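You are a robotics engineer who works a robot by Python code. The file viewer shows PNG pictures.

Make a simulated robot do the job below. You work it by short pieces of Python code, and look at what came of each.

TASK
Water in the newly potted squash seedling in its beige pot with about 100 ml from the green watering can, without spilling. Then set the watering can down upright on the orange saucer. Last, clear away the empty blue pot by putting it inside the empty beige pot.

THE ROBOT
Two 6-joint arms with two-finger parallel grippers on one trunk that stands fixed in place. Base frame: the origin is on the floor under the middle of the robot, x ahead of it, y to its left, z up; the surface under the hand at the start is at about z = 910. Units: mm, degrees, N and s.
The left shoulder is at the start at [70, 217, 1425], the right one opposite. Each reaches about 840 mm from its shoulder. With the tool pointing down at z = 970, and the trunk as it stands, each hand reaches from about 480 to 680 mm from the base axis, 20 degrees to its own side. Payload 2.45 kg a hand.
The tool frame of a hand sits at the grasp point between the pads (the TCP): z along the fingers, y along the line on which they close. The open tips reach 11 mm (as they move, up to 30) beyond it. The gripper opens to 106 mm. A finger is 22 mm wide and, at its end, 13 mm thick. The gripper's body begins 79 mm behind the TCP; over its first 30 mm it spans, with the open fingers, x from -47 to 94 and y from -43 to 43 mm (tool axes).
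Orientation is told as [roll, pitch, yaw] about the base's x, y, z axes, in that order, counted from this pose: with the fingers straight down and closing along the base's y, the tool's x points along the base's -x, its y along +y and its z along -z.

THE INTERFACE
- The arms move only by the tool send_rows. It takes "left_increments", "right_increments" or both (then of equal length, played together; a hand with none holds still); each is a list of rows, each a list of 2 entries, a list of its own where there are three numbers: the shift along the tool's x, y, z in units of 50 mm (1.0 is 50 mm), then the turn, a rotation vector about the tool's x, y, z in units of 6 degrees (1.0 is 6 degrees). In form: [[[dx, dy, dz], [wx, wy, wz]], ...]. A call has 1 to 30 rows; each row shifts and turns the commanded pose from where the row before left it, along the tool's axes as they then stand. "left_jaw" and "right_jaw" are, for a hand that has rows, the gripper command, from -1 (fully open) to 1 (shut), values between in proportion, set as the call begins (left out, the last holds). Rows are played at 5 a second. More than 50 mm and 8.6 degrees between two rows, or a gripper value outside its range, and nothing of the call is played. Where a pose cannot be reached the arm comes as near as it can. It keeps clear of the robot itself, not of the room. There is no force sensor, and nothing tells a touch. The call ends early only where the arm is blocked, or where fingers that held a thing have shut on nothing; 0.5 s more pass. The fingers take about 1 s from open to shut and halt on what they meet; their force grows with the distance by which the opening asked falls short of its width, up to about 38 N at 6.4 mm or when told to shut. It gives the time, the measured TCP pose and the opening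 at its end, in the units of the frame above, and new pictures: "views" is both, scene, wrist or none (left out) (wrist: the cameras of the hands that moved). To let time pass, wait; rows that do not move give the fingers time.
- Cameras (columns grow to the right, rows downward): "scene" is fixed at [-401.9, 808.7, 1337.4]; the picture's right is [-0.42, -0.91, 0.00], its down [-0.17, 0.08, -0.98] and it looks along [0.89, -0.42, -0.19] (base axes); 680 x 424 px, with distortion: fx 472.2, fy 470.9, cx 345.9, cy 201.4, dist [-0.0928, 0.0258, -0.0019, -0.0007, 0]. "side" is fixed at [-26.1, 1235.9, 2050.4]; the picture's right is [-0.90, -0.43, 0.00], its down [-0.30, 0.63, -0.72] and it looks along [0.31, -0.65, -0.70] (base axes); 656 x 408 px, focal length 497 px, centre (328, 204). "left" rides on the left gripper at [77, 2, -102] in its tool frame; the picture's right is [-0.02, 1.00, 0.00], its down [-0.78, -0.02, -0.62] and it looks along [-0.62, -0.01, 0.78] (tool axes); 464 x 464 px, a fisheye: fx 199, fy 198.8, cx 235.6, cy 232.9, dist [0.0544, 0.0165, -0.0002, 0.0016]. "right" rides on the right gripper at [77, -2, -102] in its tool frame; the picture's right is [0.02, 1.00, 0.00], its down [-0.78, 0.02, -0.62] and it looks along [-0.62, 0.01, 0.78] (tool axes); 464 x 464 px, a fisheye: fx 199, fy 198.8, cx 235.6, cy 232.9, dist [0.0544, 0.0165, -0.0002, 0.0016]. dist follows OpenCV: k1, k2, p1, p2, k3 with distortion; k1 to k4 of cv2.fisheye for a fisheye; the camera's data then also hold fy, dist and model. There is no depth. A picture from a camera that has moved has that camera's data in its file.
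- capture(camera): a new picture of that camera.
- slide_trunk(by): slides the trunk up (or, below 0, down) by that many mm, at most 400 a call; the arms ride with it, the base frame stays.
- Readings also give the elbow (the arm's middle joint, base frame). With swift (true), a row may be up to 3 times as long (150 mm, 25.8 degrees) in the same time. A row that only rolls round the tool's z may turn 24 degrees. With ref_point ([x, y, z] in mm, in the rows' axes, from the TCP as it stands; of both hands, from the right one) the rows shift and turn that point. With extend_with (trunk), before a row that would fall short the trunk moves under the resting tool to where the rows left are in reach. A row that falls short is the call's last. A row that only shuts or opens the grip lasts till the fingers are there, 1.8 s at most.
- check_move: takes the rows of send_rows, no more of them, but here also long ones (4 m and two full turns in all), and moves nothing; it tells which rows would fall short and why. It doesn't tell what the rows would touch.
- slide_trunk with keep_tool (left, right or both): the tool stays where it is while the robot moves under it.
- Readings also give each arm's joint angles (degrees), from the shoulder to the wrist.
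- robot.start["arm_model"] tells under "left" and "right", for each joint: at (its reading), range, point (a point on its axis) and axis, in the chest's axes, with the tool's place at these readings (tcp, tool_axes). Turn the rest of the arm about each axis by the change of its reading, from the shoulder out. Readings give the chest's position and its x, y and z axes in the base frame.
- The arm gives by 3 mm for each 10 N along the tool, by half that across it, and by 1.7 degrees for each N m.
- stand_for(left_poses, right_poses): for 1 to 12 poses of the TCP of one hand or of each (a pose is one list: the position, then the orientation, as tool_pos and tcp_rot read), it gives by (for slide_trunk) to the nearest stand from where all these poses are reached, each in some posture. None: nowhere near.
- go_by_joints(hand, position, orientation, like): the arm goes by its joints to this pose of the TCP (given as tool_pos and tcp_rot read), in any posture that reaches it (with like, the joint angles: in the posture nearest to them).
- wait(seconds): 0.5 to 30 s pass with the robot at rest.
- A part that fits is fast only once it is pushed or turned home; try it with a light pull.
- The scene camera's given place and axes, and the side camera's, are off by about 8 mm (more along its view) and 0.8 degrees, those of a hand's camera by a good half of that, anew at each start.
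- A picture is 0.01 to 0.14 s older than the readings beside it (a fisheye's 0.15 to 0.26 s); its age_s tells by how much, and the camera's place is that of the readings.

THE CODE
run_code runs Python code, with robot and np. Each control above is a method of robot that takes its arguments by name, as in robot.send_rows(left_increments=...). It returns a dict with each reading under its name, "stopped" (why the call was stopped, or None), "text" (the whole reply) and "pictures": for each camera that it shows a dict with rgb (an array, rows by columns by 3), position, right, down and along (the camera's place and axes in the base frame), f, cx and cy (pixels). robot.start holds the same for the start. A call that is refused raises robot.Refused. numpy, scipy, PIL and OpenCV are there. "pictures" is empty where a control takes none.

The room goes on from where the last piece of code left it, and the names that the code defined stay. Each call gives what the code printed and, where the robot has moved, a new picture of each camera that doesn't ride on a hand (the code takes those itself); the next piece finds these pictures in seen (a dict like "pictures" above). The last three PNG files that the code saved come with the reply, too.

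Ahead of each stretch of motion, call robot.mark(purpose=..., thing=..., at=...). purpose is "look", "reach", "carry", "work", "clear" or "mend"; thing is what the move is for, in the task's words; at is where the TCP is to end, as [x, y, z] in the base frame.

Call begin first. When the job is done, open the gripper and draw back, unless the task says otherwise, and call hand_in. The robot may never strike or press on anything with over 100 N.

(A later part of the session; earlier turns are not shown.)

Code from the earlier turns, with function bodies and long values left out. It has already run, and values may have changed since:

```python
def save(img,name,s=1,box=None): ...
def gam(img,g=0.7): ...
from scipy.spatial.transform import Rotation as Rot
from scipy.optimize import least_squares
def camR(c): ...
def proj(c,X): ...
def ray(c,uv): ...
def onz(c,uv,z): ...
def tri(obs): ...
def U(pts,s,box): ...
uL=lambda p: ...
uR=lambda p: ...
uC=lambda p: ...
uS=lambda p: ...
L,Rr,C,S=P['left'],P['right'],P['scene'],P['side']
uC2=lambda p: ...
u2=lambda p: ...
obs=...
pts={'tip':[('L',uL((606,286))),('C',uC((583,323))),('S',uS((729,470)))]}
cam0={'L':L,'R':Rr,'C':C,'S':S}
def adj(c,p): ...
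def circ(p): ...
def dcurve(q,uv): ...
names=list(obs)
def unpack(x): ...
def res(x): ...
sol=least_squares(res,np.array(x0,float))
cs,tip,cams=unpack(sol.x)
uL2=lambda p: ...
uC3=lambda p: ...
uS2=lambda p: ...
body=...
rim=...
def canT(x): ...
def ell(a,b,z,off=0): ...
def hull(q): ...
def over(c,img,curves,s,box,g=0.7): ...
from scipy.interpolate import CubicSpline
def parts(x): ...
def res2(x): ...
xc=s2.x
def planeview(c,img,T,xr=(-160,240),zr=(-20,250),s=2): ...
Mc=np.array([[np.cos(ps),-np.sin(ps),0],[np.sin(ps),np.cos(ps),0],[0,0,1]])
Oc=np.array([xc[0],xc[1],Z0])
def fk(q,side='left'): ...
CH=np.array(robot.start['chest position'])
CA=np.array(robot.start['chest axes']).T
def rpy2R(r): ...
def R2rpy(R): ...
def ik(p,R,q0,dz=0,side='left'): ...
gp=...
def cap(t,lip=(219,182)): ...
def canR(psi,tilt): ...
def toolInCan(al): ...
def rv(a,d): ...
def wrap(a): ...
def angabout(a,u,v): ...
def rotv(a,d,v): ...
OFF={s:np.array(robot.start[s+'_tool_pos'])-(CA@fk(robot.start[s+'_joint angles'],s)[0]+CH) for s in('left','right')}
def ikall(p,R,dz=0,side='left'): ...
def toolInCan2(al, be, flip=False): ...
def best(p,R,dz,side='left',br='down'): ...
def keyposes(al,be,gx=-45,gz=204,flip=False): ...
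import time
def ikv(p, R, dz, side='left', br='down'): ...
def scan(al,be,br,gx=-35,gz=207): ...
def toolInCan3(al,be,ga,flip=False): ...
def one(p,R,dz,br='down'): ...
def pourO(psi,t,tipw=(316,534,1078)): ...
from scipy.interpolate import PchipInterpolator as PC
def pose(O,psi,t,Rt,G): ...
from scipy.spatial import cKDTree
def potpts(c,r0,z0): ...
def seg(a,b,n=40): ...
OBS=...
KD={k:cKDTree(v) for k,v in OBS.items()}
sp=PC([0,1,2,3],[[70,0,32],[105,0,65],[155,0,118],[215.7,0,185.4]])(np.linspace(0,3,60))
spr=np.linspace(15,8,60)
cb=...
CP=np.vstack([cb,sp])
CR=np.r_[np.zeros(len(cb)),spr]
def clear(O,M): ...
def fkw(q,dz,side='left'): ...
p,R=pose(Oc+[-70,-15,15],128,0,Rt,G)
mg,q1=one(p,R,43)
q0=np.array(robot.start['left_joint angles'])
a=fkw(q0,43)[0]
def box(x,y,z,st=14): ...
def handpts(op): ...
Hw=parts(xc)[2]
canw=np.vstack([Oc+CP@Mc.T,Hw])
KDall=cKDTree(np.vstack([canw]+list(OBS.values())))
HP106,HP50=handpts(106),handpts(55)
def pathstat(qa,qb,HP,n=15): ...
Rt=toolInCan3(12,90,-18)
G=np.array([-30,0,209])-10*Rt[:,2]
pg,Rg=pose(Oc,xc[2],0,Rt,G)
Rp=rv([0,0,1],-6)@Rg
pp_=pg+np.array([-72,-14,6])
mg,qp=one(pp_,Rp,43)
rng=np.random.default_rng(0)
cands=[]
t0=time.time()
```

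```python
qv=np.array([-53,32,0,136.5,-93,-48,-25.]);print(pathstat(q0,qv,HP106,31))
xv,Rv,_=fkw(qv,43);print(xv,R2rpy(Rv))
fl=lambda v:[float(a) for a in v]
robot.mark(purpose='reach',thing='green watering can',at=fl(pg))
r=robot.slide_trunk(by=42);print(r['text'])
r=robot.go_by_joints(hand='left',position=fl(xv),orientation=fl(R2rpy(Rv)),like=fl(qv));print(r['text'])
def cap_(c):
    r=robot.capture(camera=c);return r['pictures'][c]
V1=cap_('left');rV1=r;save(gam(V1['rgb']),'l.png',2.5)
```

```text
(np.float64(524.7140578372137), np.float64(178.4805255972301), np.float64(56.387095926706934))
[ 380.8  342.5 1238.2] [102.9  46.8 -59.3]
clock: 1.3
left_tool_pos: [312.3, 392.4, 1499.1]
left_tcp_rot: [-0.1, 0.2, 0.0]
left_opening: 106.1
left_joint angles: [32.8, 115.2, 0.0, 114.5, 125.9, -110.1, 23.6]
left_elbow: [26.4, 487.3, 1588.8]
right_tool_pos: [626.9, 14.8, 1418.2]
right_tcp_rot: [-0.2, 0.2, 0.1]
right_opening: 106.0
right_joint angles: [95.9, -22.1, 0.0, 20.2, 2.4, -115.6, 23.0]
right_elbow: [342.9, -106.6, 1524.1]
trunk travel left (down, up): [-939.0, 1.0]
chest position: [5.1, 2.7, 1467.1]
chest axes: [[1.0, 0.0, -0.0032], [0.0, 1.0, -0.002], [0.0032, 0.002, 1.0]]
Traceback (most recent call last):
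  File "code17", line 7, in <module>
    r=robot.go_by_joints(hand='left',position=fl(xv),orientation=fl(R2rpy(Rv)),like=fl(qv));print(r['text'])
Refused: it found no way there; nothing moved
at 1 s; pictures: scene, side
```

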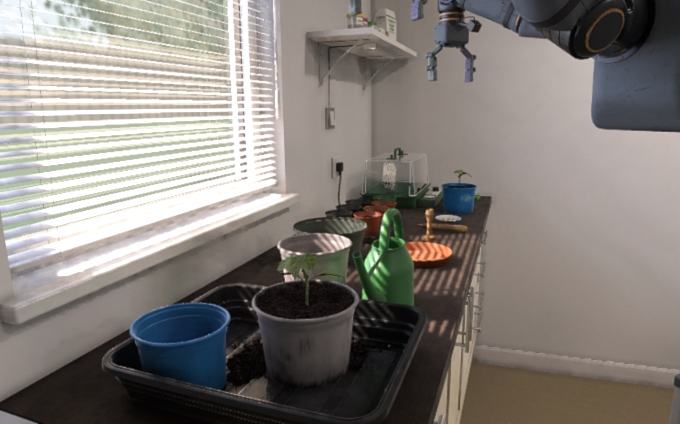

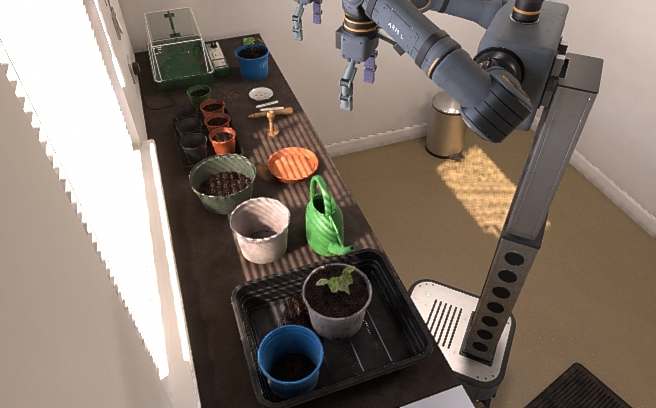

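```python
last=r
def cur(r=None):
    r=r or last;return np.array(r['left_tool_pos']),rpy2R(r['left_tcp_rot'])
def mkrows(poses,start=None):
    p,R=start or cur();rows=[]
    for p2,R2 in poses:
        rows.append([fl(R.T@(p2-p)/50),fl(np.degrees(Rot.from_matrix(R.T@R2).as_rotvec())/6)]);p,R=p2,R2
    return rows
def rowmax(rows): a=np.array(rows);return round(np.linalg.norm(a[:,0],axis=1).max()*50,1),round(np.linalg.norm(a[:,1],axis=1).max()*6,1)
q0=np.array(last['left_joint angles'])
rows=mkrows([fkw(q0+s*(qv-q0),42)[:2] for s in np.linspace(0,1,31)[1:]]);print(rowmax(rows))
c=robot.check_move(left_increments=rows);print({k:v for k,v in c.items()})
```

```text
(np.float64(33.6), np.float64(6.1))
{'stopped': None, 'text': 'every row is in reach', 'every row is in reach': '', 'pictures': {}}
at 1 s; pictures: scene, side
```

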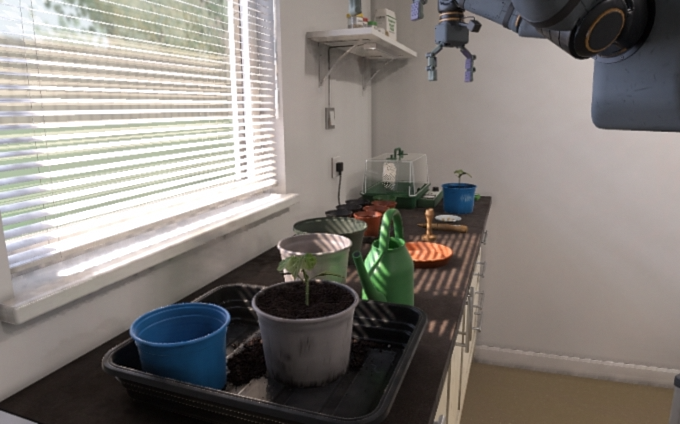

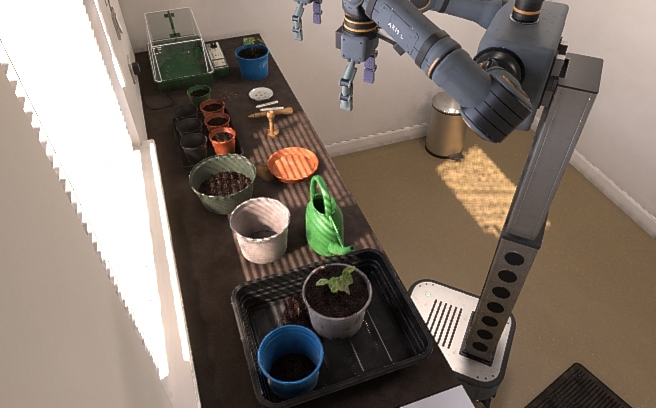

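```python
def resample(f,n,ease=True,wr=6.0,N=200):
    # f(s)->(p,R), s in 0..1; even steps in a mixed length, gently eased
    ss=np.linspace(0,1,N);Ps=[f(s) for s in ss]
    d=[np.hypot(np.linalg.norm(b[0]-a[0]),wr*np.degrees(Rot.from_matrix(a[1].T@b[1]).magnitude())) for a,b in zip(Ps,Ps[1:])]
    d=np.r_[0,np.cumsum(d)];d/=d[-1]
    k=np.arange(n)+.5;v=np.minimum(1,np.minimum(k,n-k)/max(1,min(3,n/3))+.12) if ease else np.ones(n)
    u=np.cumsum(v)/v.sum()
    return [f(s) for s in np.interp(u,d,ss)]
qv2=np.array([-50,32,0,135,-88,-46,-8.])
jp=PC([0,.8,1],[q0,qv2,qp])
f=lambda s:fkw(jp(s),42)[:2]
ps_=resample(f,30);rows=mkrows(ps_);print(rowmax(rows),robot.check_move(left_increments=rows)['text'])
for p,R in ps_: print(p,R[:,2].round(2).tolist(),round(KDall.query(p+HP50@R.T)[0].min()-10))
ps2=resample(f,22,False)+[(pg,Rg),pose(Oc+[0,0,50],134,3,Rt,G),pose(Oc+[15,0,110],131,18,Rt,G),pose(pourO(130,33,(314,524,1098)),130,33,Rt,G),pose(pourO(130,41,(314,524,1088)),130,41,Rt,G),pose(pourO(130,44,(314,524,1085)),130,44,Rt,G)]
print(robot.check_move(left_increments=mkrows(ps2))['text'])
for p,R in ps2[-6:]:print(one(p,R,42))
```

```text
(np.float64(30.2), np.float64(6.5)) left hand would fall short: row 22, 23, 24, 25, 26, 27, 28, 29, 30 (row 22: joint 1 at its end (1 is at the shoulder); short by 19.0 mm and 6.0 degrees; another posture of the arm reaches the last pose; with extend_with the robot looks for a place from which the rows are in reach)
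[ 314.7  396.6 1492. ] [-0.01, 0.03, -1.0] 355
[ 321.2  404.8 1479.7] [-0.02, 0.08, -1.0] 340
[ 330.7  417.4 1461. ] [-0.03, 0.17, -0.99] 320
[ 340.4  430.3 1441.8] [-0.05, 0.25, -0.97] 300
[ 350.   442.7 1422.9] [-0.05, 0.33, -0.94] 282
[ 359.6  454.3 1404.1] [-0.04, 0.41, -0.91] 266
[ 369.4  464.8 1385.3] [-0.03, 0.48, -0.88] 250
[ 379.4  473.8 1366.2] [-0.0, 0.55, -0.84] 233
[ 389.5  481.  1346.9] [0.04, 0.6, -0.8] 217
[ 399.7  486.1 1327.2] [0.08, 0.65, -0.76] 202
[ 409.6  488.8 1307. ] [0.14, 0.68, -0.72] 190
[ 419.   489.  1286.5] [0.21, 0.7, -0.69] 175
[ 427.4  486.3 1265.9] [0.29, 0.7, -0.65] 158
[ 434.6  480.9 1245.8] [0.37, 0.7, -0.62] 135
[ 440.   472.8 1226.7] [0.45, 0.68, -0.58] 113
[ 443.1  462.1 1209.6] [0.54, 0.65, -0.54] 92
[ 443.6  449.4 1195.7] [0.63, 0.61, -0.49] 74
[ 441.1  435.4 1186.4] [0.71, 0.56, -0.42] 62
[ 435.8  420.9 1182.7] [0.78, 0.52, -0.35] 57
[ 428.   406.5 1184.7] [0.84, 0.48, -0.26] 55
[ 419.   392.4 1191.4] [0.88, 0.45, -0.16] 52
[ 409.8  378.3 1201.3] [0.91, 0.42, -0.07] 51
[ 401.7  363.7 1212.9] [0.92, 0.39, 0.02] 55
[ 395.5  348.4 1225.1] [0.93, 0.36, 0.1] 62
[ 386.6  327.7 1218.8] [0.93, 0.34, 0.15] 55
[ 381.1  315.4 1191.8] [0.93, 0.35, 0.11] 33
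[ 377.8  303.8 1167. ] [0.93, 0.36, 0.05] 17
[ 375.5  291.4 1144.8] [0.93, 0.37, -0.01] 19
[ 374.6  282.4 1130.9] [0.93, 0.37, -0.05] 26
[ 374.2  278.  1124.7] [0.93, 0.37, -0.06] 22
left hand would fall short: row 28 (row 28: the arm can't take that pose from this posture; short by 8.0 mm and 2.0 degrees; the last pose is in reach with the trunk moved by -500.0 mm; with extend_with the robot looks for a place from which the rows are in reach)
(np.float64(13.91787141630698), array([ -33. ,   -9.1,    0. ,  116.2, -104.6,  -23.7,   -2.3]))
(np.float64(15.686441504640015), array([-36.5,  -7.3,   0. , 126.8, -88.2, -22. , -15.7]))
(np.float64(7.3976726673384405), array([-44.2,  25.3,   0. , 136.6, -75.5, -41.2,   8.5]))
(np.float64(9.109252771674846), array([-44.2,  47.6,   0. , 134.9, -71.2, -56.8,  34.9]))
(np.float64(6.389907739869329), array([-54.1,  77.2,   0. , 136.5, -63.6, -82.8,  57.2]))
(np.float64(-99.0), array([-58.7,  90. ,   0. , 137.1, -58.7, -94.5,  66. ]))
at 1 s; pictures: scene, side
```

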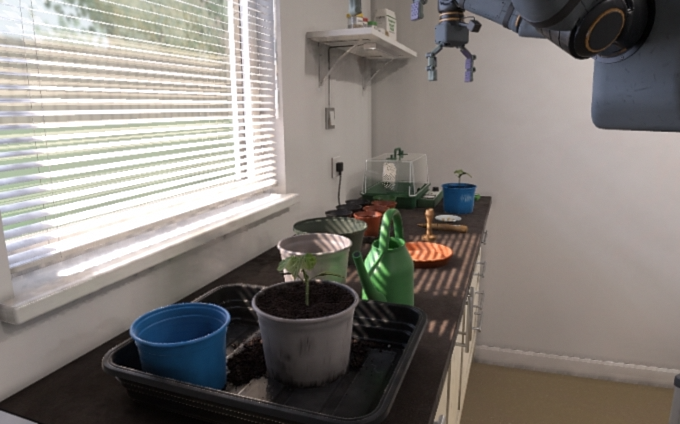

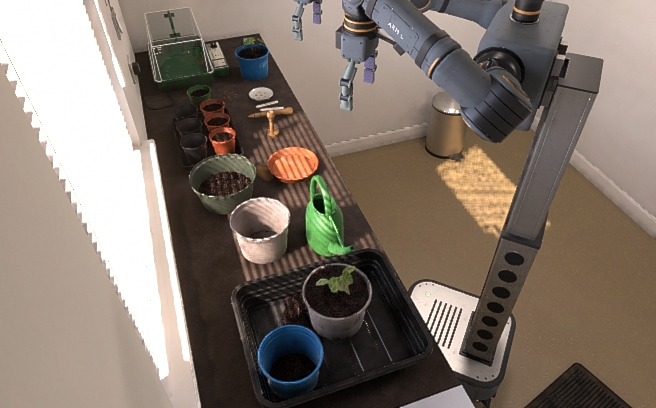

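```python
for s in (0.66,0.58,0.5):
    qm=q0+s*(np.array([-50,32,0,135,-88,-46,-8.])-q0);st=pathstat(q0,qm,HP106,21);x,R_,_=fkw(qm,42);print(s,qm,x,st)
    if st[2]<60: continue
    try:
        last=robot.go_by_joints(hand='left',position=fl(x),orientation=fl(R2rpy(R_)),like=fl(qm));print(last['text']);break
    except robot.Refused as e: print(e)
def cap_(c):
    r=robot.capture(camera=c);return r['pictures'][c]
V1=cap_('left');rV1=last;save(gam(V1['rgb']),'l.png',2.5)
```

```text
0.66 [-21.8  60.3   0.  128.  -15.3 -67.8   2.7] [ 500.2  441.5 1223.6] (np.float64(373.7635619023146), np.float64(54.20687231501952), np.float64(62.648567115770945))
clock: 4.8
left_tool_pos: [502.9, 442.8, 1221.9]
left_tcp_rot: [70.0, -9.9, -52.4]
left_opening: 106.1
left_joint angles: [-21.5, 59.6, 0.0, 127.3, -15.6, -67.1, 2.3]
left_elbow: [42.2, 470.9, 1319.8]
right_tool_pos: [625.7, 15.7, 1417.8]
right_tcp_rot: [-0.1, 0.2, 0.0]
right_opening: 106.0
right_joint angles: [95.7, -22.1, 0.0, 20.5, 2.3, -115.8, 23.0]
right_elbow: [342.9, -106.6, 1524.1]
trunk travel left (down, up): [-939.0, 1.0]
chest position: [4.8, 2.4, 1467.6]
chest axes: [[1.0, 0.0, -0.003], [0.0, 1.0, -0.0018], [0.003, 0.0018, 1.0]]
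at 5 s; pictures: scene, side, l.png
```

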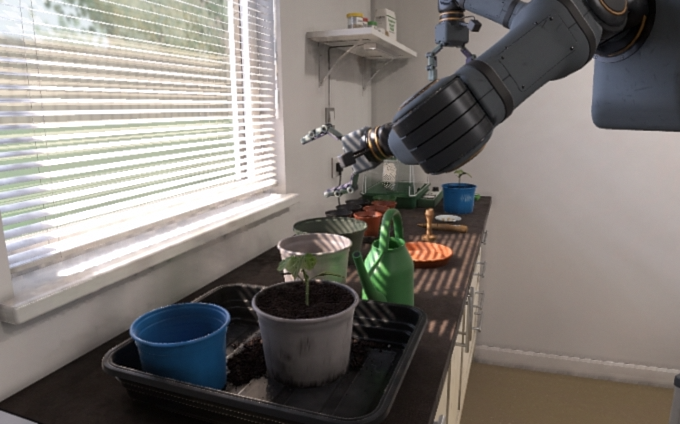

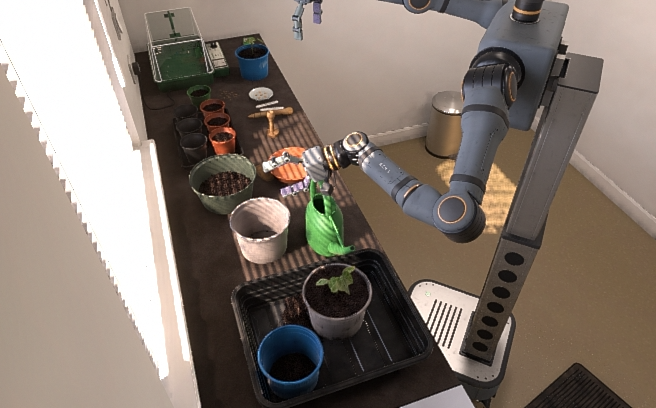

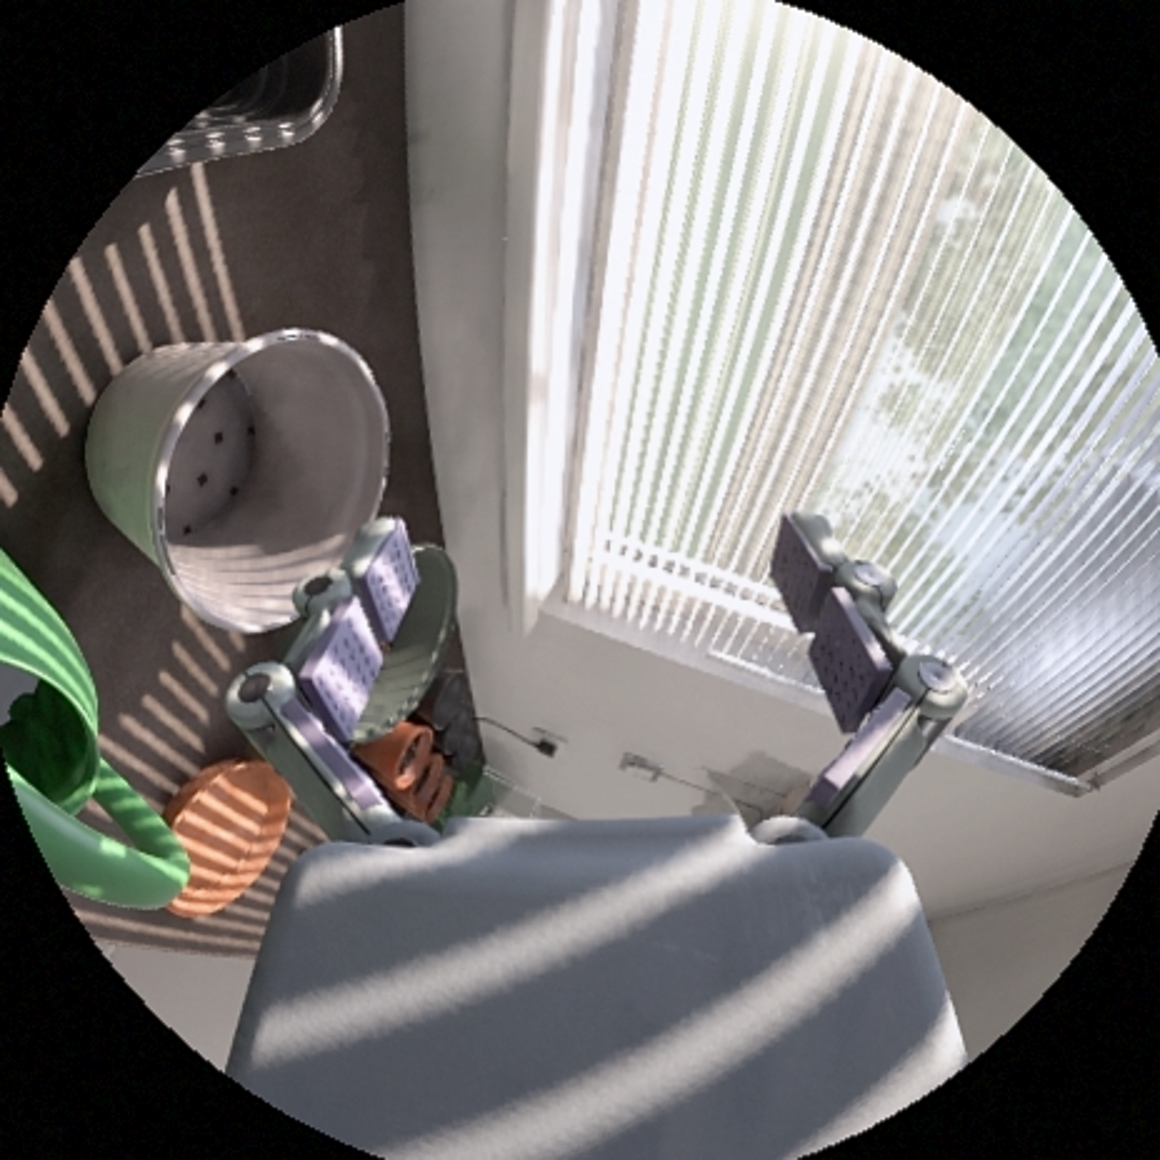

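```python
def anchored(f):
    p0,R0_=f(0);p1,R1=cur();dp=p1-p0;dr=Rot.from_matrix(R1@R0_.T).as_rotvec()
    def g(s):
        p,R=f(s);return p+dp*(1-s),Rot.from_rotvec(dr*(1-s)).as_matrix()@R
    return g
def cart(keys,ts=None):
    keys=[cur()]+list(keys);Rb=keys[len(keys)//2][1]
    V=np.array([np.r_[p,np.degrees(Rot.from_matrix(R@Rb.T).as_rotvec())] for p,R in keys])
    if ts is None:
        ts=np.r_[0,np.cumsum(np.linalg.norm(np.diff(V,axis=0)*[1,1,1,3,3,3],axis=1)**.7)];ts/=ts[-1]
    sp_=PC(ts,V)
    return lambda s:(sp_(s)[:3],Rot.from_rotvec(np.radians(sp_(s)[3:])).as_matrix()@Rb)
jaw=lambda op:1-2*op/106.
pp_=pg+np.array([-76,-14,4])
f=cart([(np.array([420,355,1205.]),rv([0,0,1],2)@Rg),(np.array([378,296,1158.]),rv([0,0,1],-4)@Rg),(pp_,Rp)])
ps_=resample(f,13);rows=mkrows(ps_);ck=robot.check_move(left_increments=rows)['text'];print(rowmax(rows),ck)
cl=[]
for p,R in ps_:
    cl.append(KDall.query(p+HP50@R.T)[0].min()-10);print(p,one(p,R,42)[1],round(cl[-1]))
if ck.startswith('every') and min(cl)>20:
    last=robot.send_rows(left_increments=rows,left_jaw=jaw(52));print(last['text'])
    V2=cap_('left');rV2=last;save(gam(V2['rgb']),'l.png',2.5)
```

```text
(np.float64(30.4), np.float64(4.8)) every row is in reach
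[ 499.8  439.9 1221.9] [-21.9  58.3   0.  127.9 -17.2 -67.1   0.7] 83
[ 493.1  433.6 1221.7] [-23.3  55.3   0.  129.  -21.7 -67.   -2.1] 78
[ 482.8  423.6 1220.9] [-25.4  50.2   0.  130.5 -28.9 -65.8  -6.7] 70
[ 471.7  412.5 1219.5] [-27.7  44.2   0.  131.6 -36.6 -63.3 -11.4] 62
[ 460.   400.5 1217.4] [-30.3  37.8   0.  132.5 -44.5 -59.4 -15.6] 55
[ 447.2  386.8 1214.3] [-33.3  31.    0.  133.2 -52.8 -54.4 -18.7] 48
[ 432.3  369.9 1209.6] [-36.9  23.6   0.  134.  -61.5 -48.  -20.4] 39
[ 414.7  348.3 1202.3] [-41.3  15.    0.  135.1 -69.7 -40.  -20.3] 29
[ 398.3  326.9 1188.9] [-45.4   5.7   0.  134.9 -79.9 -30.9 -16.4] 22
[ 384.4  306.9 1170.8] [-48.6  -2.3   0.  133.  -95.5 -23.2  -5.5] 16
[ 375.   289.9 1149. ] [ -50.3   -7.4    0.   129.4 -115.5  -19.5   11.7] 24
[ 371.1  281.2 1132.1] [ -50.3   -8.9    0.   126.2 -127.3  -19.5   22.7] 29
[ 370.3  278.  1123.6] [ -50.    -9.1    0.   124.5 -131.4  -20.    26.7] 23
at 5 s; pictures: scene, side
```

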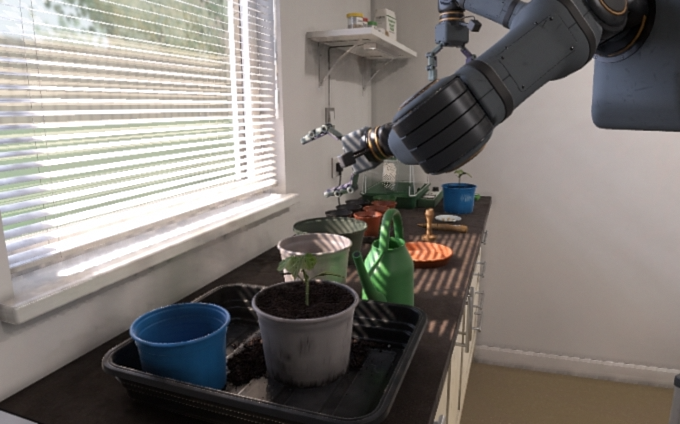

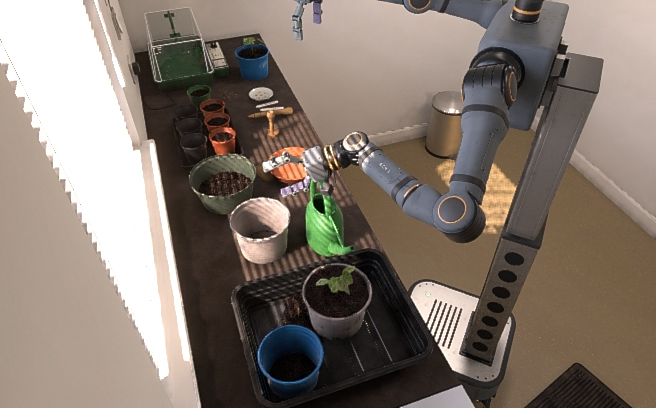

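```python
pp_=pg+np.array([-76,-16,7])
f=cart([(np.array([416,350,1213.]),rv([0,0,1],2)@Rg),(np.array([375,290,1166.]),rv([0,0,1],-4)@Rg),(pp_,Rp)])
ps_=resample(f,14);rows=mkrows(ps_);ck=robot.check_move(left_increments=rows)['text'];print(rowmax(rows),ck)
cl=[KDall.query(p+HP50@R.T)[0].min()-10 for p,R in ps_];print(np.array(cl))
if ck.startswith('every') and min(cl)>20:
    last=robot.send_rows(left_increments=rows,left_jaw=jaw(52));print(last['text'])
    V2=cap_('left');rV2=last;save(gam(V2['rgb']),'l.png',2.5)
```

```text
(np.float64(28.4), np.float64(4.4)) every row is in reach
[83.6 78.1 70.9 63.6 58.1 52.  46.3 39.3 37.4 27.4 27.5 30.1 32.9 26.4]
clock: 8.2
left_tool_pos: [369.4, 276.3, 1126.5]
left_tcp_rot: [86.6, 11.4, -68.8]
left_opening: 51.7
left_joint angles: [-50.0, -9.2, 0.0, 124.6, -131.6, -20.5, 26.8]
left_elbow: [-133.3, 172.4, 1256.4]
right_tool_pos: [624.3, 14.4, 1418.4]
right_tcp_rot: [-0.1, 0.2, 0.0]
right_opening: 106.0
right_joint angles: [95.9, -22.2, 0.0, 20.1, 2.4, -115.5, 23.0]
right_elbow: [340.8, -107.0, 1524.9]
left joints allow a turn about the tool's z of: [190.0, -140.0]
trunk travel left (down, up): [-939.0, 1.0]
chest position: [3.4, 0.7, 1465.9]
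chest axes: [[1.0, 0.0, -0.0022], [0.0, 1.0, -0.0006], [0.0022, 0.0006, 1.0]]
at 8 s; pictures: scene, side, l.png
```

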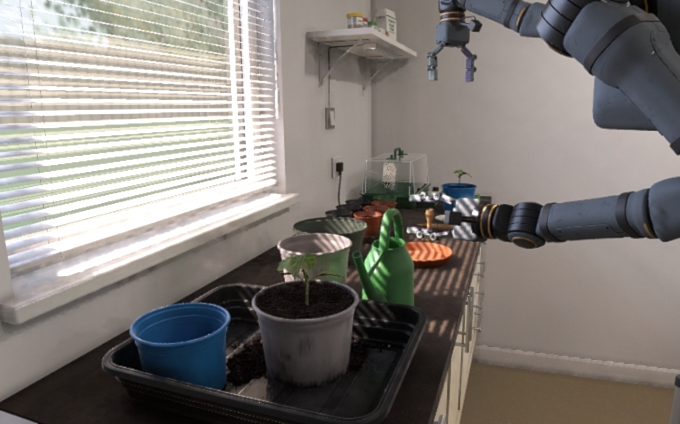

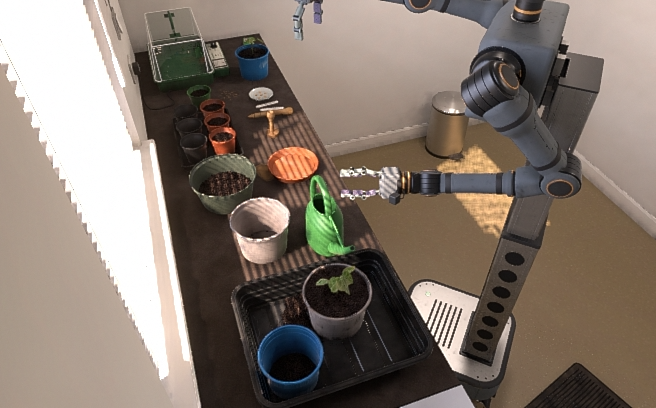

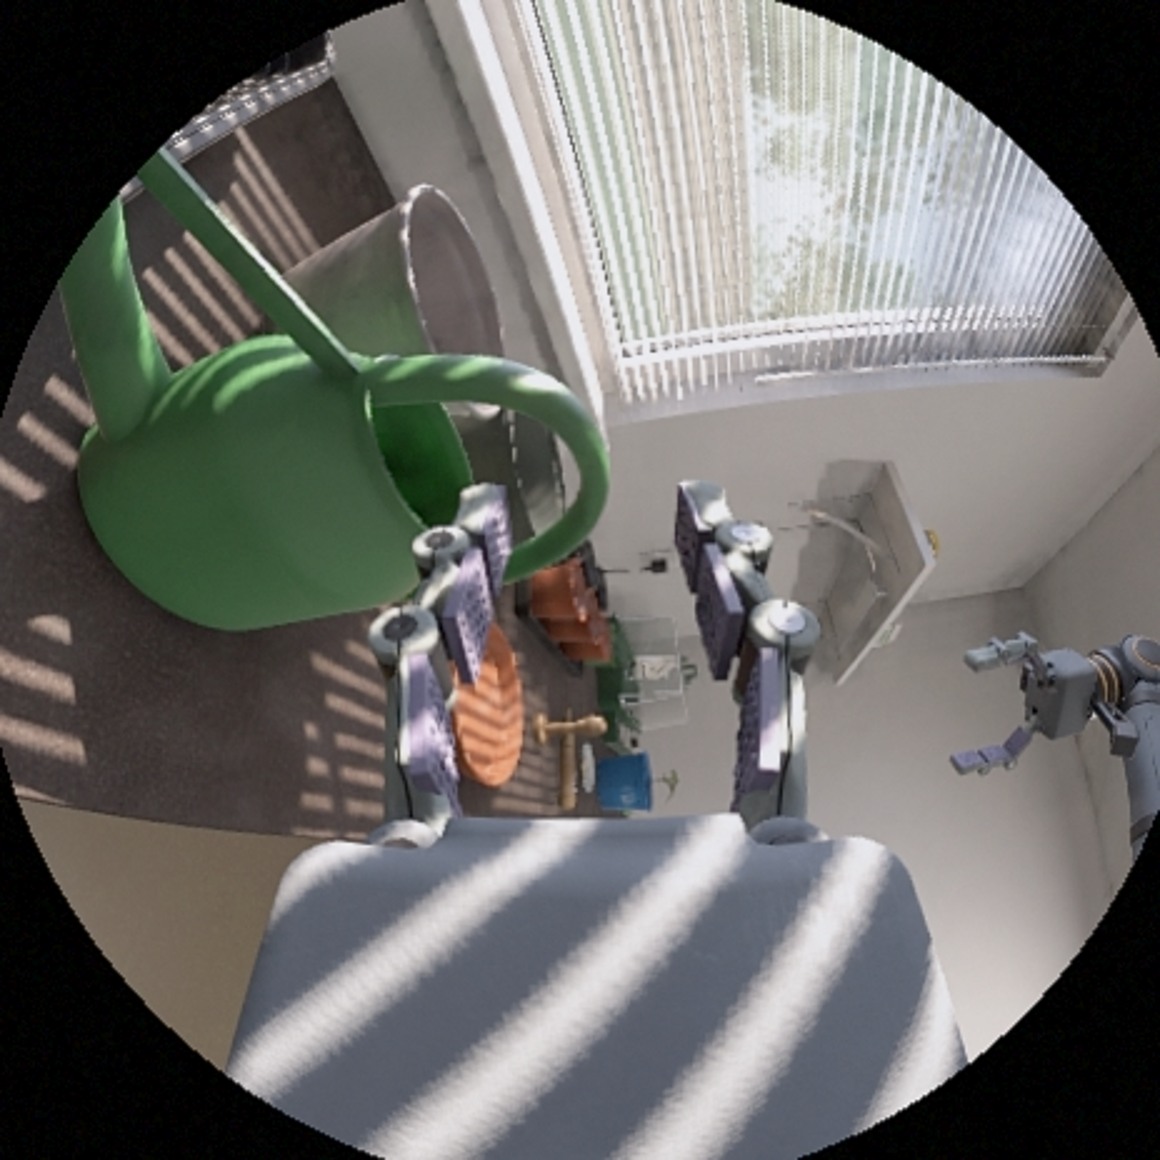

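```python
Rs0=rpy2R(robot.start['left_tcp_rot']);mountL=np.r_[Rs0.T@sol.x[19:22],Rs0.T@sol.x[22:25]]
def wcam(V,r,mt=None):
    mt=mountL if mt is None else mt;R=rpy2R(r['left_tcp_rot']);return adj(V,np.r_[R@mt[:3],R@mt[3:]])
c2=wcam(V2,rV2);c1=wcam(V1,rV1)
B,Rm,H,tp,Hl=parts(xc);cv=[B[:361],B[361:722],Rm,H,tp,circ(cs['beige']),circ(cs['saucer'])]
save(over(c2,V2['rgb'],cv,5,(0,50,270,330)),'l.png')
save(over(c1,V1['rgb'],cv,5,(0,110,200,380)),'r.png')
save(planeview(c2,V2['rgb'],canT(xc),s=3),'s.png')
```

```text
at 8 s; pictures: l.png, r.png, s.png
```

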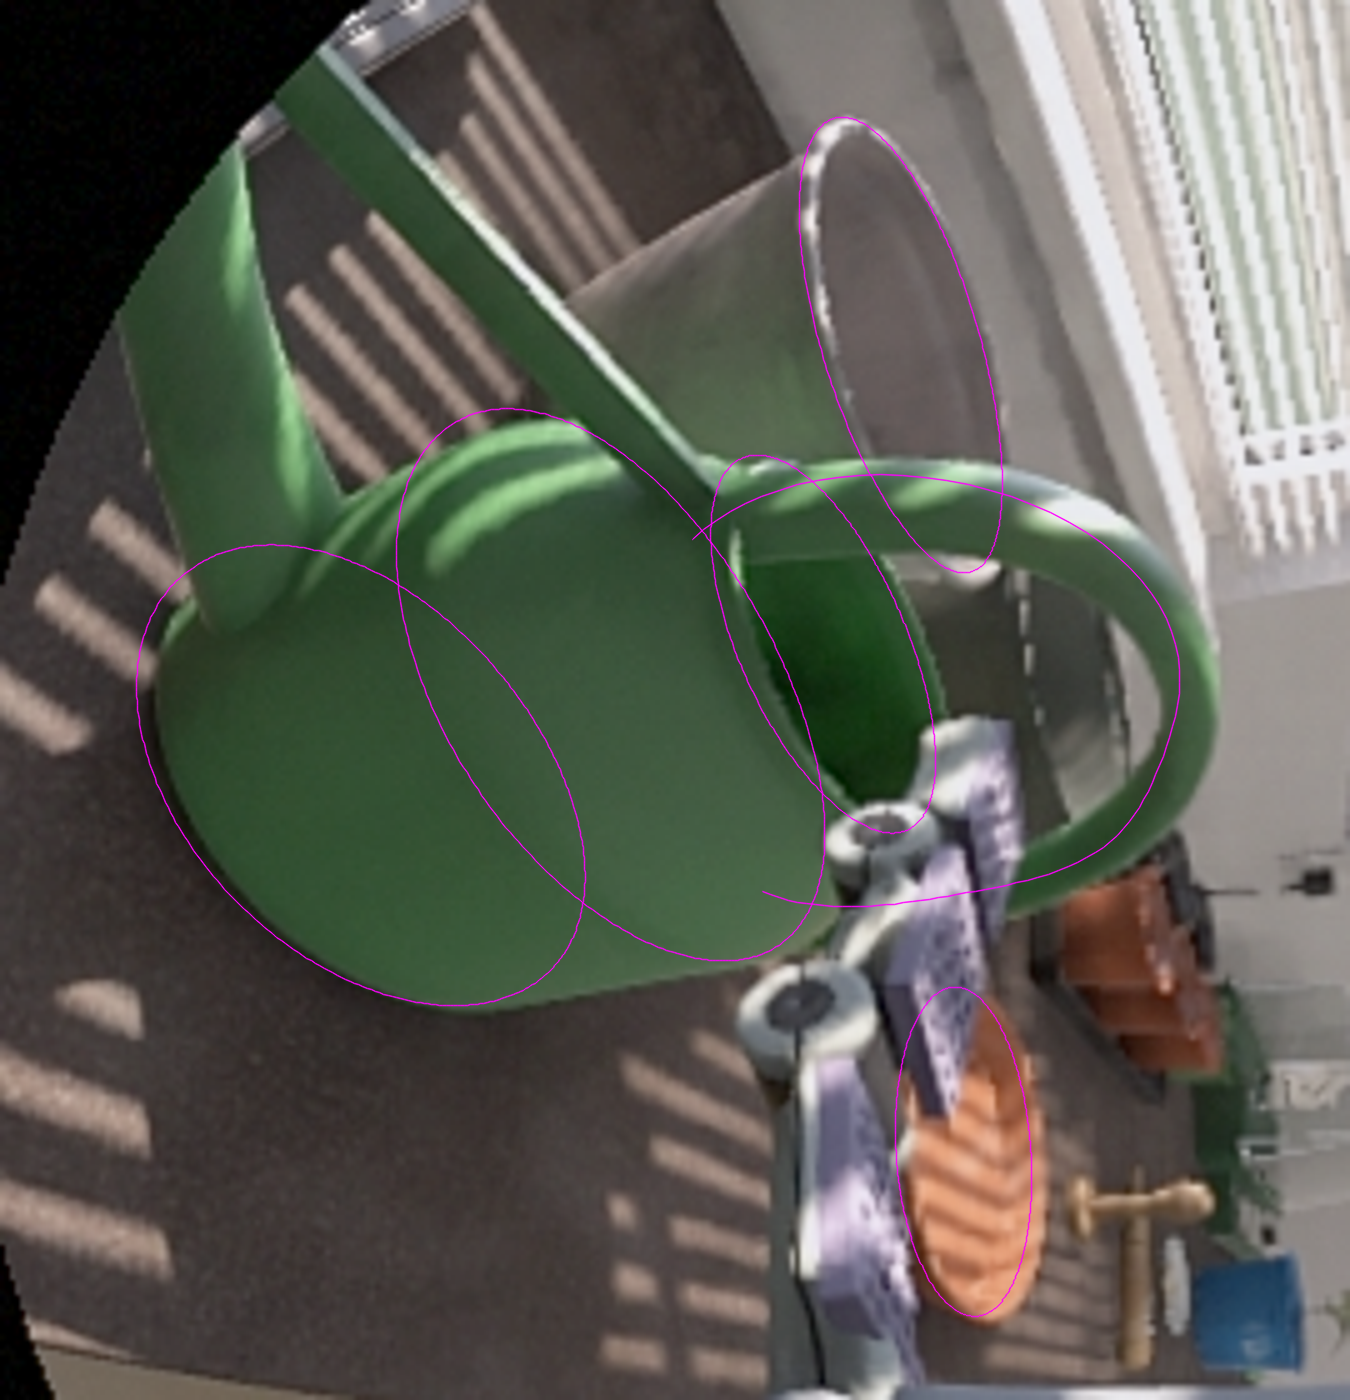

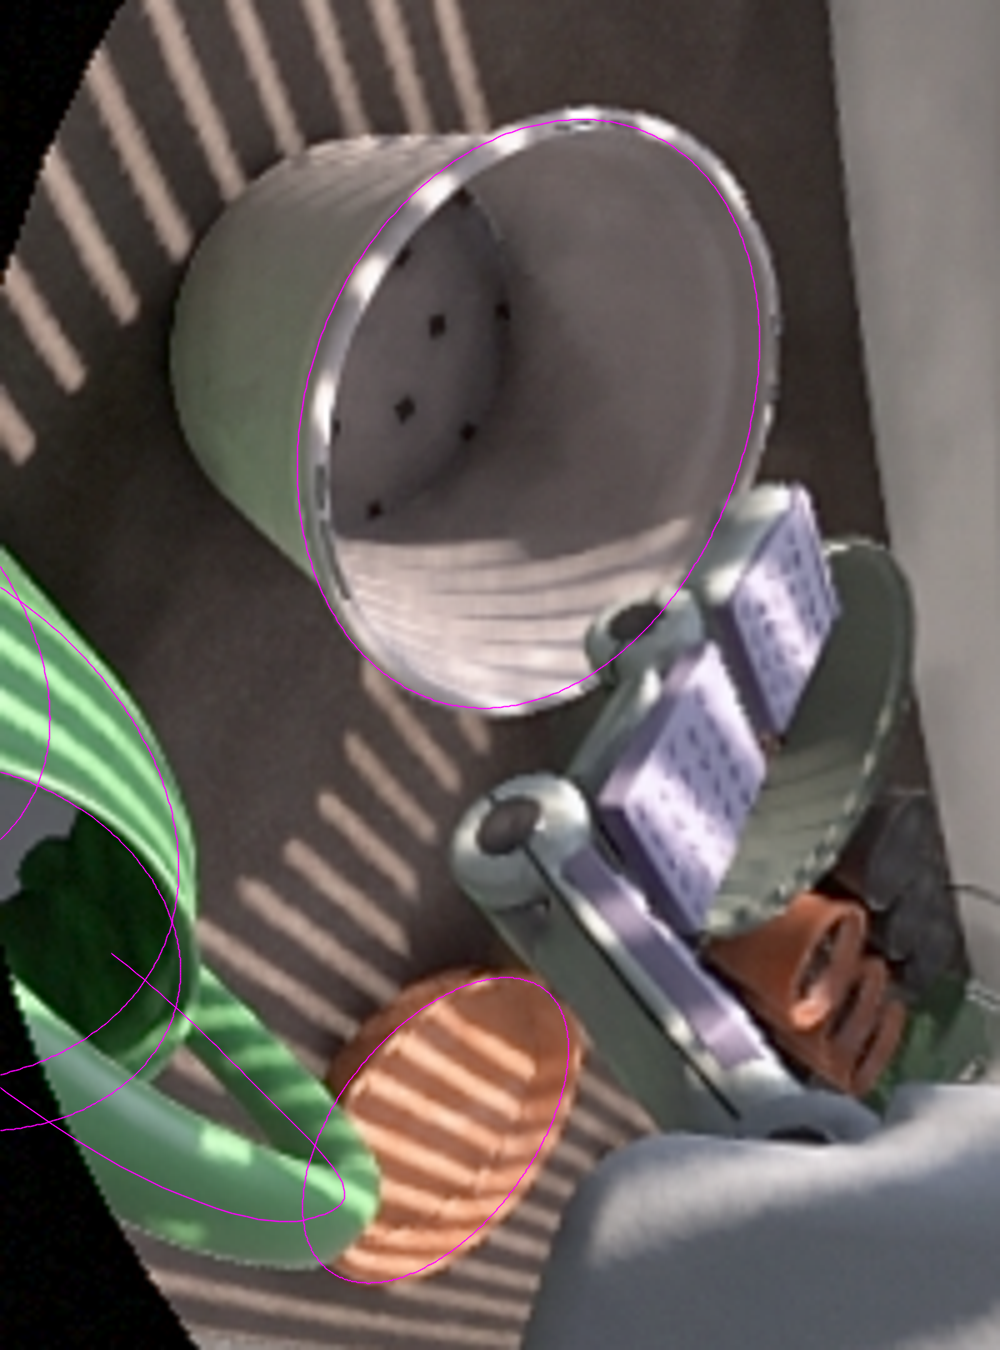

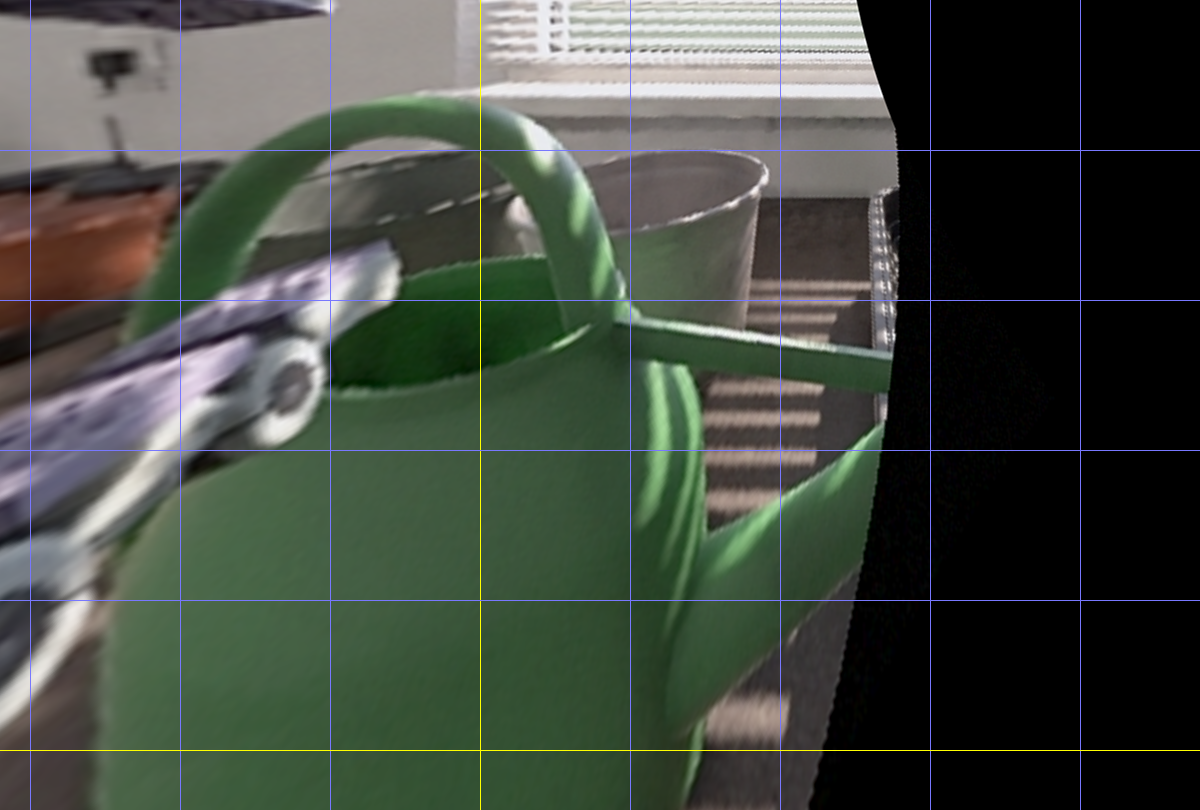

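```python
uA=lambda p:U(p,5,(0,110));uB=lambda p:U(p,5,(0,50));u25=lambda p:U(p,2.5,(0,0))
obs['beige']+= [('B',uB([(845,124),(810,180),(812,260),(845,395),(885,142),(940,217),(983,330),(1000,420),(975,575)])),('A',uA([(585,118),(490,148),(420,205),(360,290),(323,410),(322,520),(345,610),(410,685),(500,708),(570,690),(670,130),(735,200),(770,300),(762,430)]))]
obs['saucer']+=[('B',uB([(1008,1017),(1037,1110),(1044,1200),(1028,1283),(990,1319)])),('A',uA([(579,1060),(557,1139),(508,1208),(439,1265),(380,1278)])),('C',uC([(860,263),(950,264),(1030,283),(1060,312),(1020,340),(940,353),(880,353)]))]
body['B']=uB([(170,625),(156,680),(165,750),(210,850),(290,935),(380,992),(470,1012),(560,1002),(660,985),(760,965),(360,485),(440,445),(520,421),(570,421)])
body['A']=uA([(0,548),(60,617),(140,715),(185,800),(196,870)])
rim['B']=uB([(736,560),(750,630),(788,715),(843,792),(883,555),(918,625),(940,700)]);rim['A']=uA([(0,768),(80,795),(140,850),(185,930),(192,1000),(160,1070)])
hs={'B':uB([(830,460),(920,458),(1010,468),(1090,495),(1160,545),(1205,625),(1219,700),(1205,780),(1165,840),(1100,882),(1020,917),(800,557),(880,552),(960,555),(1040,572),(1110,610),(1152,660),(1161,710),(1145,765),(1100,808),(1030,843)]),
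'A':uA([(130,1222),(210,1255),(300,1268),(360,1243),(380,1190),(355,1130),(290,1055),(215,975),(180,1095),(240,1135),(240,1100),(200,1050),(60,1015)]),
'C':uC3([(392,450),(400,330),(425,210),(520,130),(605,190),(632,330),(495,400),(510,280),(540,320),(550,410)])}
holes=[[('A',uA((437,324))),('L',uL2((765,1085))),('R',uR((500,888)))],[('A',uA((405,409))),('L',uL2((672,1080)))]]
WV={'L':(L,robot.start),'A':(V1,rV1),'B':(V2,rV2)}
pads=[('A',u25((402,519)),u25((783,515))),('B',u25((505,486)),u25((680,486)))]
def dcurve(q,uv):
    a=q[:-1];d=q[1:]-a;e0=np.atleast_2d(uv)[:,None]-a
    t=np.clip((e0*d).sum(2)/np.maximum((d*d).sum(1),1e-12),0,1);e=e0-t[...,None]*d;n=np.hypot(e[...,0],e[...,1]);i=n.argmin(1);j=np.arange(len(i))
    return n[j,i]*np.sign(d[i,0]*e[j,i,1]-d[i,1]*e[j,i,0])
ang2=np.radians([35,55,75,95,115,135,155,180]);tt=np.linspace(ang2[0],ang2[-1],70)
def hcurve(rr): r_=CubicSpline(ang2,rr)(tt);return np.stack([-20+r_*np.cos(tt),100+r_*np.sin(tt)],1)
spec=dict(seed=cs['seed'],blue=cs['blue'],beige=cs['beige'],saucer=cs['saucer'],can=[xc[0],xc[1],911,xc[2]],shape=[76,53,96,144,47,33,215.7,185.4,1.0],hr=[74,95,108,111,106,98,88,80],hw=[6.5,10.5],
 mL=mountL,mR=sol.x[25:31],mC=sol.x[31:37],mS=sol.x[37:43],h0=[585,440,913],h1=[580,410,913],pad=[11,11,27,0],jit=np.zeros(18))
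def pack(spec):
    sl={};i=0
    for k,v in spec.items(): sl[k]=slice(i,i+len(v));i+=len(v)
    return np.concatenate([np.asarray(v,float) for v in spec.values()]),sl
def getcams(d):
    cm={k:adj(wcam(V,r,d['mL']),d['jit'][6*i:6*i+6]) for i,(k,(V,r)) in enumerate(WV.items())}
    for k in 'RCS':cm[k]=adj(cam0[k],d['m'+k])
    return cm
def canparts(sh):
    a,b,h1,h2,a2,b2,tx,tz,k0=sh
    return np.vstack([ell(a*k0,b*k0,2)[::3],ell(a,b,h1)[::3],ell(a2+1,b2+1,h2-3)[::3]]),ell(a2,b2,h2)[::2],np.array([tx,0,tz])
def res3(x):
    d={k:x[s] for k,s in SL.items()};cm=getcams(d);r=[]
    for n in names:
        for k,uv in obs[n]: r.append(dcurve(proj(cm[k],circ(d[n])[::2]),uv)/0.5)
    O=d['can'][:3];M=rv([0,0,1],d['can'][3]);B,Rm,tp=[O+a@M.T for a in canparts(d['shape'])]
    for k in body: r+=[dcurve(hull(proj(cm[k],B)),body[k])/0.6,dcurve(proj(cm[k],Rm),rim[k])/0.6]
    for k,uv in pts['tip']: r.append((proj(cm[k],tp)[0]-uv)/0.3)
    hc=hcurve(d['hr']);ys=np.linspace(-1.3,1.3,53)*d['hw'][1]
    for k,uv in hs.items():
        o=(cm[k]['position']-O)@M;D=ray(cm[k],uv)@M
        X=o+D[:,None]*((ys-o[1])/D[:,1:2])[...,None];dd=dcurve(hc,X[...,[0,2]].reshape(-1,2)).reshape(len(uv),-1)
        r.append((np.hypot(dd/d['hw'][0],ys/d['hw'][1]).min(1)-1)*8/(1.2 if k=='C' else 0.5))
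    for i,h in enumerate(holes):
        for k,uv in h:r.append((proj(cm[k],d['h%d'%i])[0]-uv)/0.3)
    for i,(k,a,b) in enumerate(pads):
        V,rr=WV[k];p,R=cur(rr);h=rr['left_opening']/2+d['pad'][3];c=wcam(V,rr,d['mL'])
        r.append((proj(c,p+np.array([[d['pad'][0],-h,d['pad'][1+i]],[d['pad'][0],h,d['pad'][1+i]]])@R.T)-[a,b]).ravel()/0.5)
    r.append((d['pad']-[11,11,27,0])/[1,1,4,1])
    for k in 'LRCS':
        s=0.55 if k in 'LR' else 1;r.append(d['m'+k]/np.repeat([5*s,.5*s],3))
    r.append(d['jit']/np.tile(np.repeat([.5,.1],3),len(WV)))
    return np.concatenate(r)
x0,SL=pack(spec);t0=time.time()
s3=least_squares(res3,x0,loss='soft_l1',max_nfev=14,x_scale='jac');D3={k:s3.x[s] for k,s in SL.items()};sd=np.sqrt(np.diag(np.linalg.inv(s3.jac.T@s3.jac)))
for k in D3:print(k,D3[k].round(2).tolist(),sd[SL[k]])
print(np.sqrt((s3.fun**2).mean()),time.time()-t0)
hc=hcurve(D3['hr']);dh=np.gradient(hc,axis=0);print(np.c_[hc,np.degrees(np.arctan2(-dh[:,1],-dh[:,0]))][20:45:2])
```

```text
seed [278.27, 563.17, 1034.21, 83.5] [1.9 1.1 1.6 0.4]
blue [304.54, 757.44, 1019.97, 71.69] [2.1 1.4 1.8 0.4]
beige [584.17, 427.06, 1032.02, 83.15] [1.9 1.  1.4 0.4]
saucer [677.82, 68.08, 935.45, 87.96] [2.4 1.8 1.9 0.6]
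can [433.93, 317.66, 910.67, 135.31] [1.7 1.  2.5 0.2]
shape [75.94, 53.63, 95.21, 145.01, 47.27, 32.84, 215.68, 184.77, 1.01] [0.9 0.5 2.2 2.  0.8 0.4 1.  2.2 0. ]
hr [68.26, 91.88, 107.97, 110.1, 105.48, 97.08, 87.01, 65.0] [ 3.9  1.4  2.   2.2  2.   1.8  1.9 32.1]
hw [6.34, 10.47] [0.3 0.3]
mL [1.56, -0.42, -3.64, 0.04, -0.14, -0.17] [1.3 0.9 1.5 0.1 0.1 0.1]
mR [-0.13, -0.07, -2.68, -0.31, -0.07, 0.03] [2.1 2.1 2.5 0.2 0.2 0.2]
mC [1.76, 0.42, -0.6, 0.56, 0.01, -0.26] [3.1 2.6 2.5 0.2 0.1 0.2]
mS [3.96, 0.59, 0.57, 0.03, -0.12, 0.01] [4.2 3.6 3.9 0.2 0.2 0.2]
h0 [587.41, 438.62, 936.53] [3.3 1.4 2.4]
h1 [600.29, 409.58, 925.61] [12.   2.4 17.2]
pad [10.8, 10.99, 25.3, 0.2] [0.8 0.9 1.5 0.7]
jit [0.1, 0.17, 0.19, 0.02, -0.02, 0.06, -0.64, -0.36, -0.17, -0.06, 0.19, -0.07, -0.48, 0.3, -0.18, 0.14, 0.06, 0.07] [0.5 0.5 0.5 0.1 0.1 0.1 0.9 0.6 0.5 0.1 0.2 0.1 0.7 0.6 0.5 0.2 0.1 0.1]
1.4398588718423893 9.759992837905884
[[  4.4 206.  -23.6]
 [ -3.2 208.6 -14.6]
 [-11.2 210.1  -6.6]
 [-19.3 210.5   0.6]
 [-27.4 210.    6.9]
 [-35.3 208.6  12.6]
 [-43.1 206.5  18.2]
 [-50.6 203.6  23.9]
 [-57.7 200.   29.6]
 [-64.4 195.8  35.4]
 [-70.5 190.9  41.1]
 [-76.1 185.5  46.5]
 [-81.1 179.8  51.6]]
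at 8 s; pictures: none, as the robot has not moved
```

```python
holes=[]
sp2=dict(D3);sp2.pop('h0');sp2.pop('h1');x0,SL=pack(sp2)
s3=least_squares(res3,x0,max_nfev=25,x_scale=1.0,diff_step=None);D3={k:s3.x[s] for k,s in SL.items()};sd=np.sqrt(np.diag(np.linalg.pinv(s3.jac.T@s3.jac)))
for k in D3:print(k,D3[k].round(2).tolist(),sd[SL[k]])
print(np.sqrt((s3.fun**2).mean()),s3.nfev,np.sort(abs(s3.fun))[-8:])
hc=hcurve(D3['hr']);dh=np.gradient(hc,axis=0);print(np.c_[hc,np.degrees(np.arctan2(-dh[:,1],-dh[:,0]))][24:40:2])
cm=getcams(D3)
print(onz(cm['A'],uA([(437,324),(405,409),(503,311),(468,432),(375,510),(403,257),(463,198),(337,428)]),914))
print(onz(cm['L'],uL([(478,802),(428,798),(552,794),(511,767),(409,757),(368,795),(418,842),(494,842)]),914))
```

```text
seed [279.46, 561.07, 1033.39, 83.76] [1.3 0.9 1.1 0.3]
blue [305.67, 755.77, 1018.82, 71.87] [1.5 1.1 1.3 0.3]
beige [585.38, 425.47, 1031.28, 83.63] [1.3 0.8 0.8 0.3]
saucer [678.85, 65.94, 936.19, 87.87] [1.7 1.4 1.3 0.5]
can [434.92, 315.42, 906.83, 135.27] [1.1 0.8 1.5 0.1]
shape [77.38, 53.07, 98.42, 148.3, 47.51, 32.36, 215.52, 188.07, 1.02] [0.6 0.4 1.5 1.3 0.5 0.3 0.8 1.5 0. ]
hr [76.21, 94.78, 111.82, 112.05, 106.38, 94.05, 87.54, 71.81] [2.1 0.9 1.3 1.3 1.1 1.  1.2 2.7]
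hw [6.6, 9.73] [0.2 0.2]
mL [0.92, -1.08, -4.59, 0.19, -0.13, -0.15] [0.9 0.3 1.  0.1 0.1 0.1]
mR [0.34, -1.23, -1.48, -0.45, -0.11, -0.04] [1.9 1.8 1.6 0.2 0.2 0.1]
mC [0.34, -2.72, -1.75, 0.54, -0.06, -0.13] [2.5 2.1 2.  0.1 0.1 0.1]
mS [3.2, 3.01, -0.8, -0.14, -0.17, 0.02] [3.2 3.1 3.5 0.1 0.2 0.1]
pad [10.42, 9.75, 23.46, 0.37] [0.8 0.8 1.2 0.4]
jit [0.14, 0.04, 0.24, 0.01, -0.06, 0.11, -0.0, -0.41, 0.16, -0.09, 0.09, -0.09, -0.19, 0.42, -0.33, 0.2, -0.05, 0.04] [0.5 0.5 0.5 0.1 0.1 0.1 0.4 0.4 0.4 0.1 0.1 0.1 0.4 0.4 0.4 0.1 0.1 0.1]
0.8712680781558633 20 [2.2 2.2 2.4 2.4 2.8 3.  3.5 4.6]
[[-11.  213.1  -3. ]
 [-19.3 213.    3.9]
 [-27.5 212.    9.1]
 [-35.6 210.4  13.5]
 [-43.5 208.1  18.7]
 [-51.  205.1  24.8]
 [-58.2 201.3  31.8]
 [-64.7 196.6  39.8]]
[[611.8 438.2 914. ]
 [608.4 406.  914. ]
 [639.8 449.7 914. ]
 [639.9 401.7 914. ]
 [605.9 368.  914. ]
 [589.3 457.1 914. ]
 [605.5 483.6 914. ]
 [582.2 395.4 914. ]]
[[609.7 435.3 914. ]
 [606.5 404.  914. ]
 [604.1 481.5 914. ]
 [584.9 455.1 914. ]
 [577.5 392.5 914. ]
 [603.9 366.7 914. ]
 [638.8 397.6 914. ]
 [639.3 446.2 914. ]]
at 8 s; pictures: none, as the robot has not moved
```

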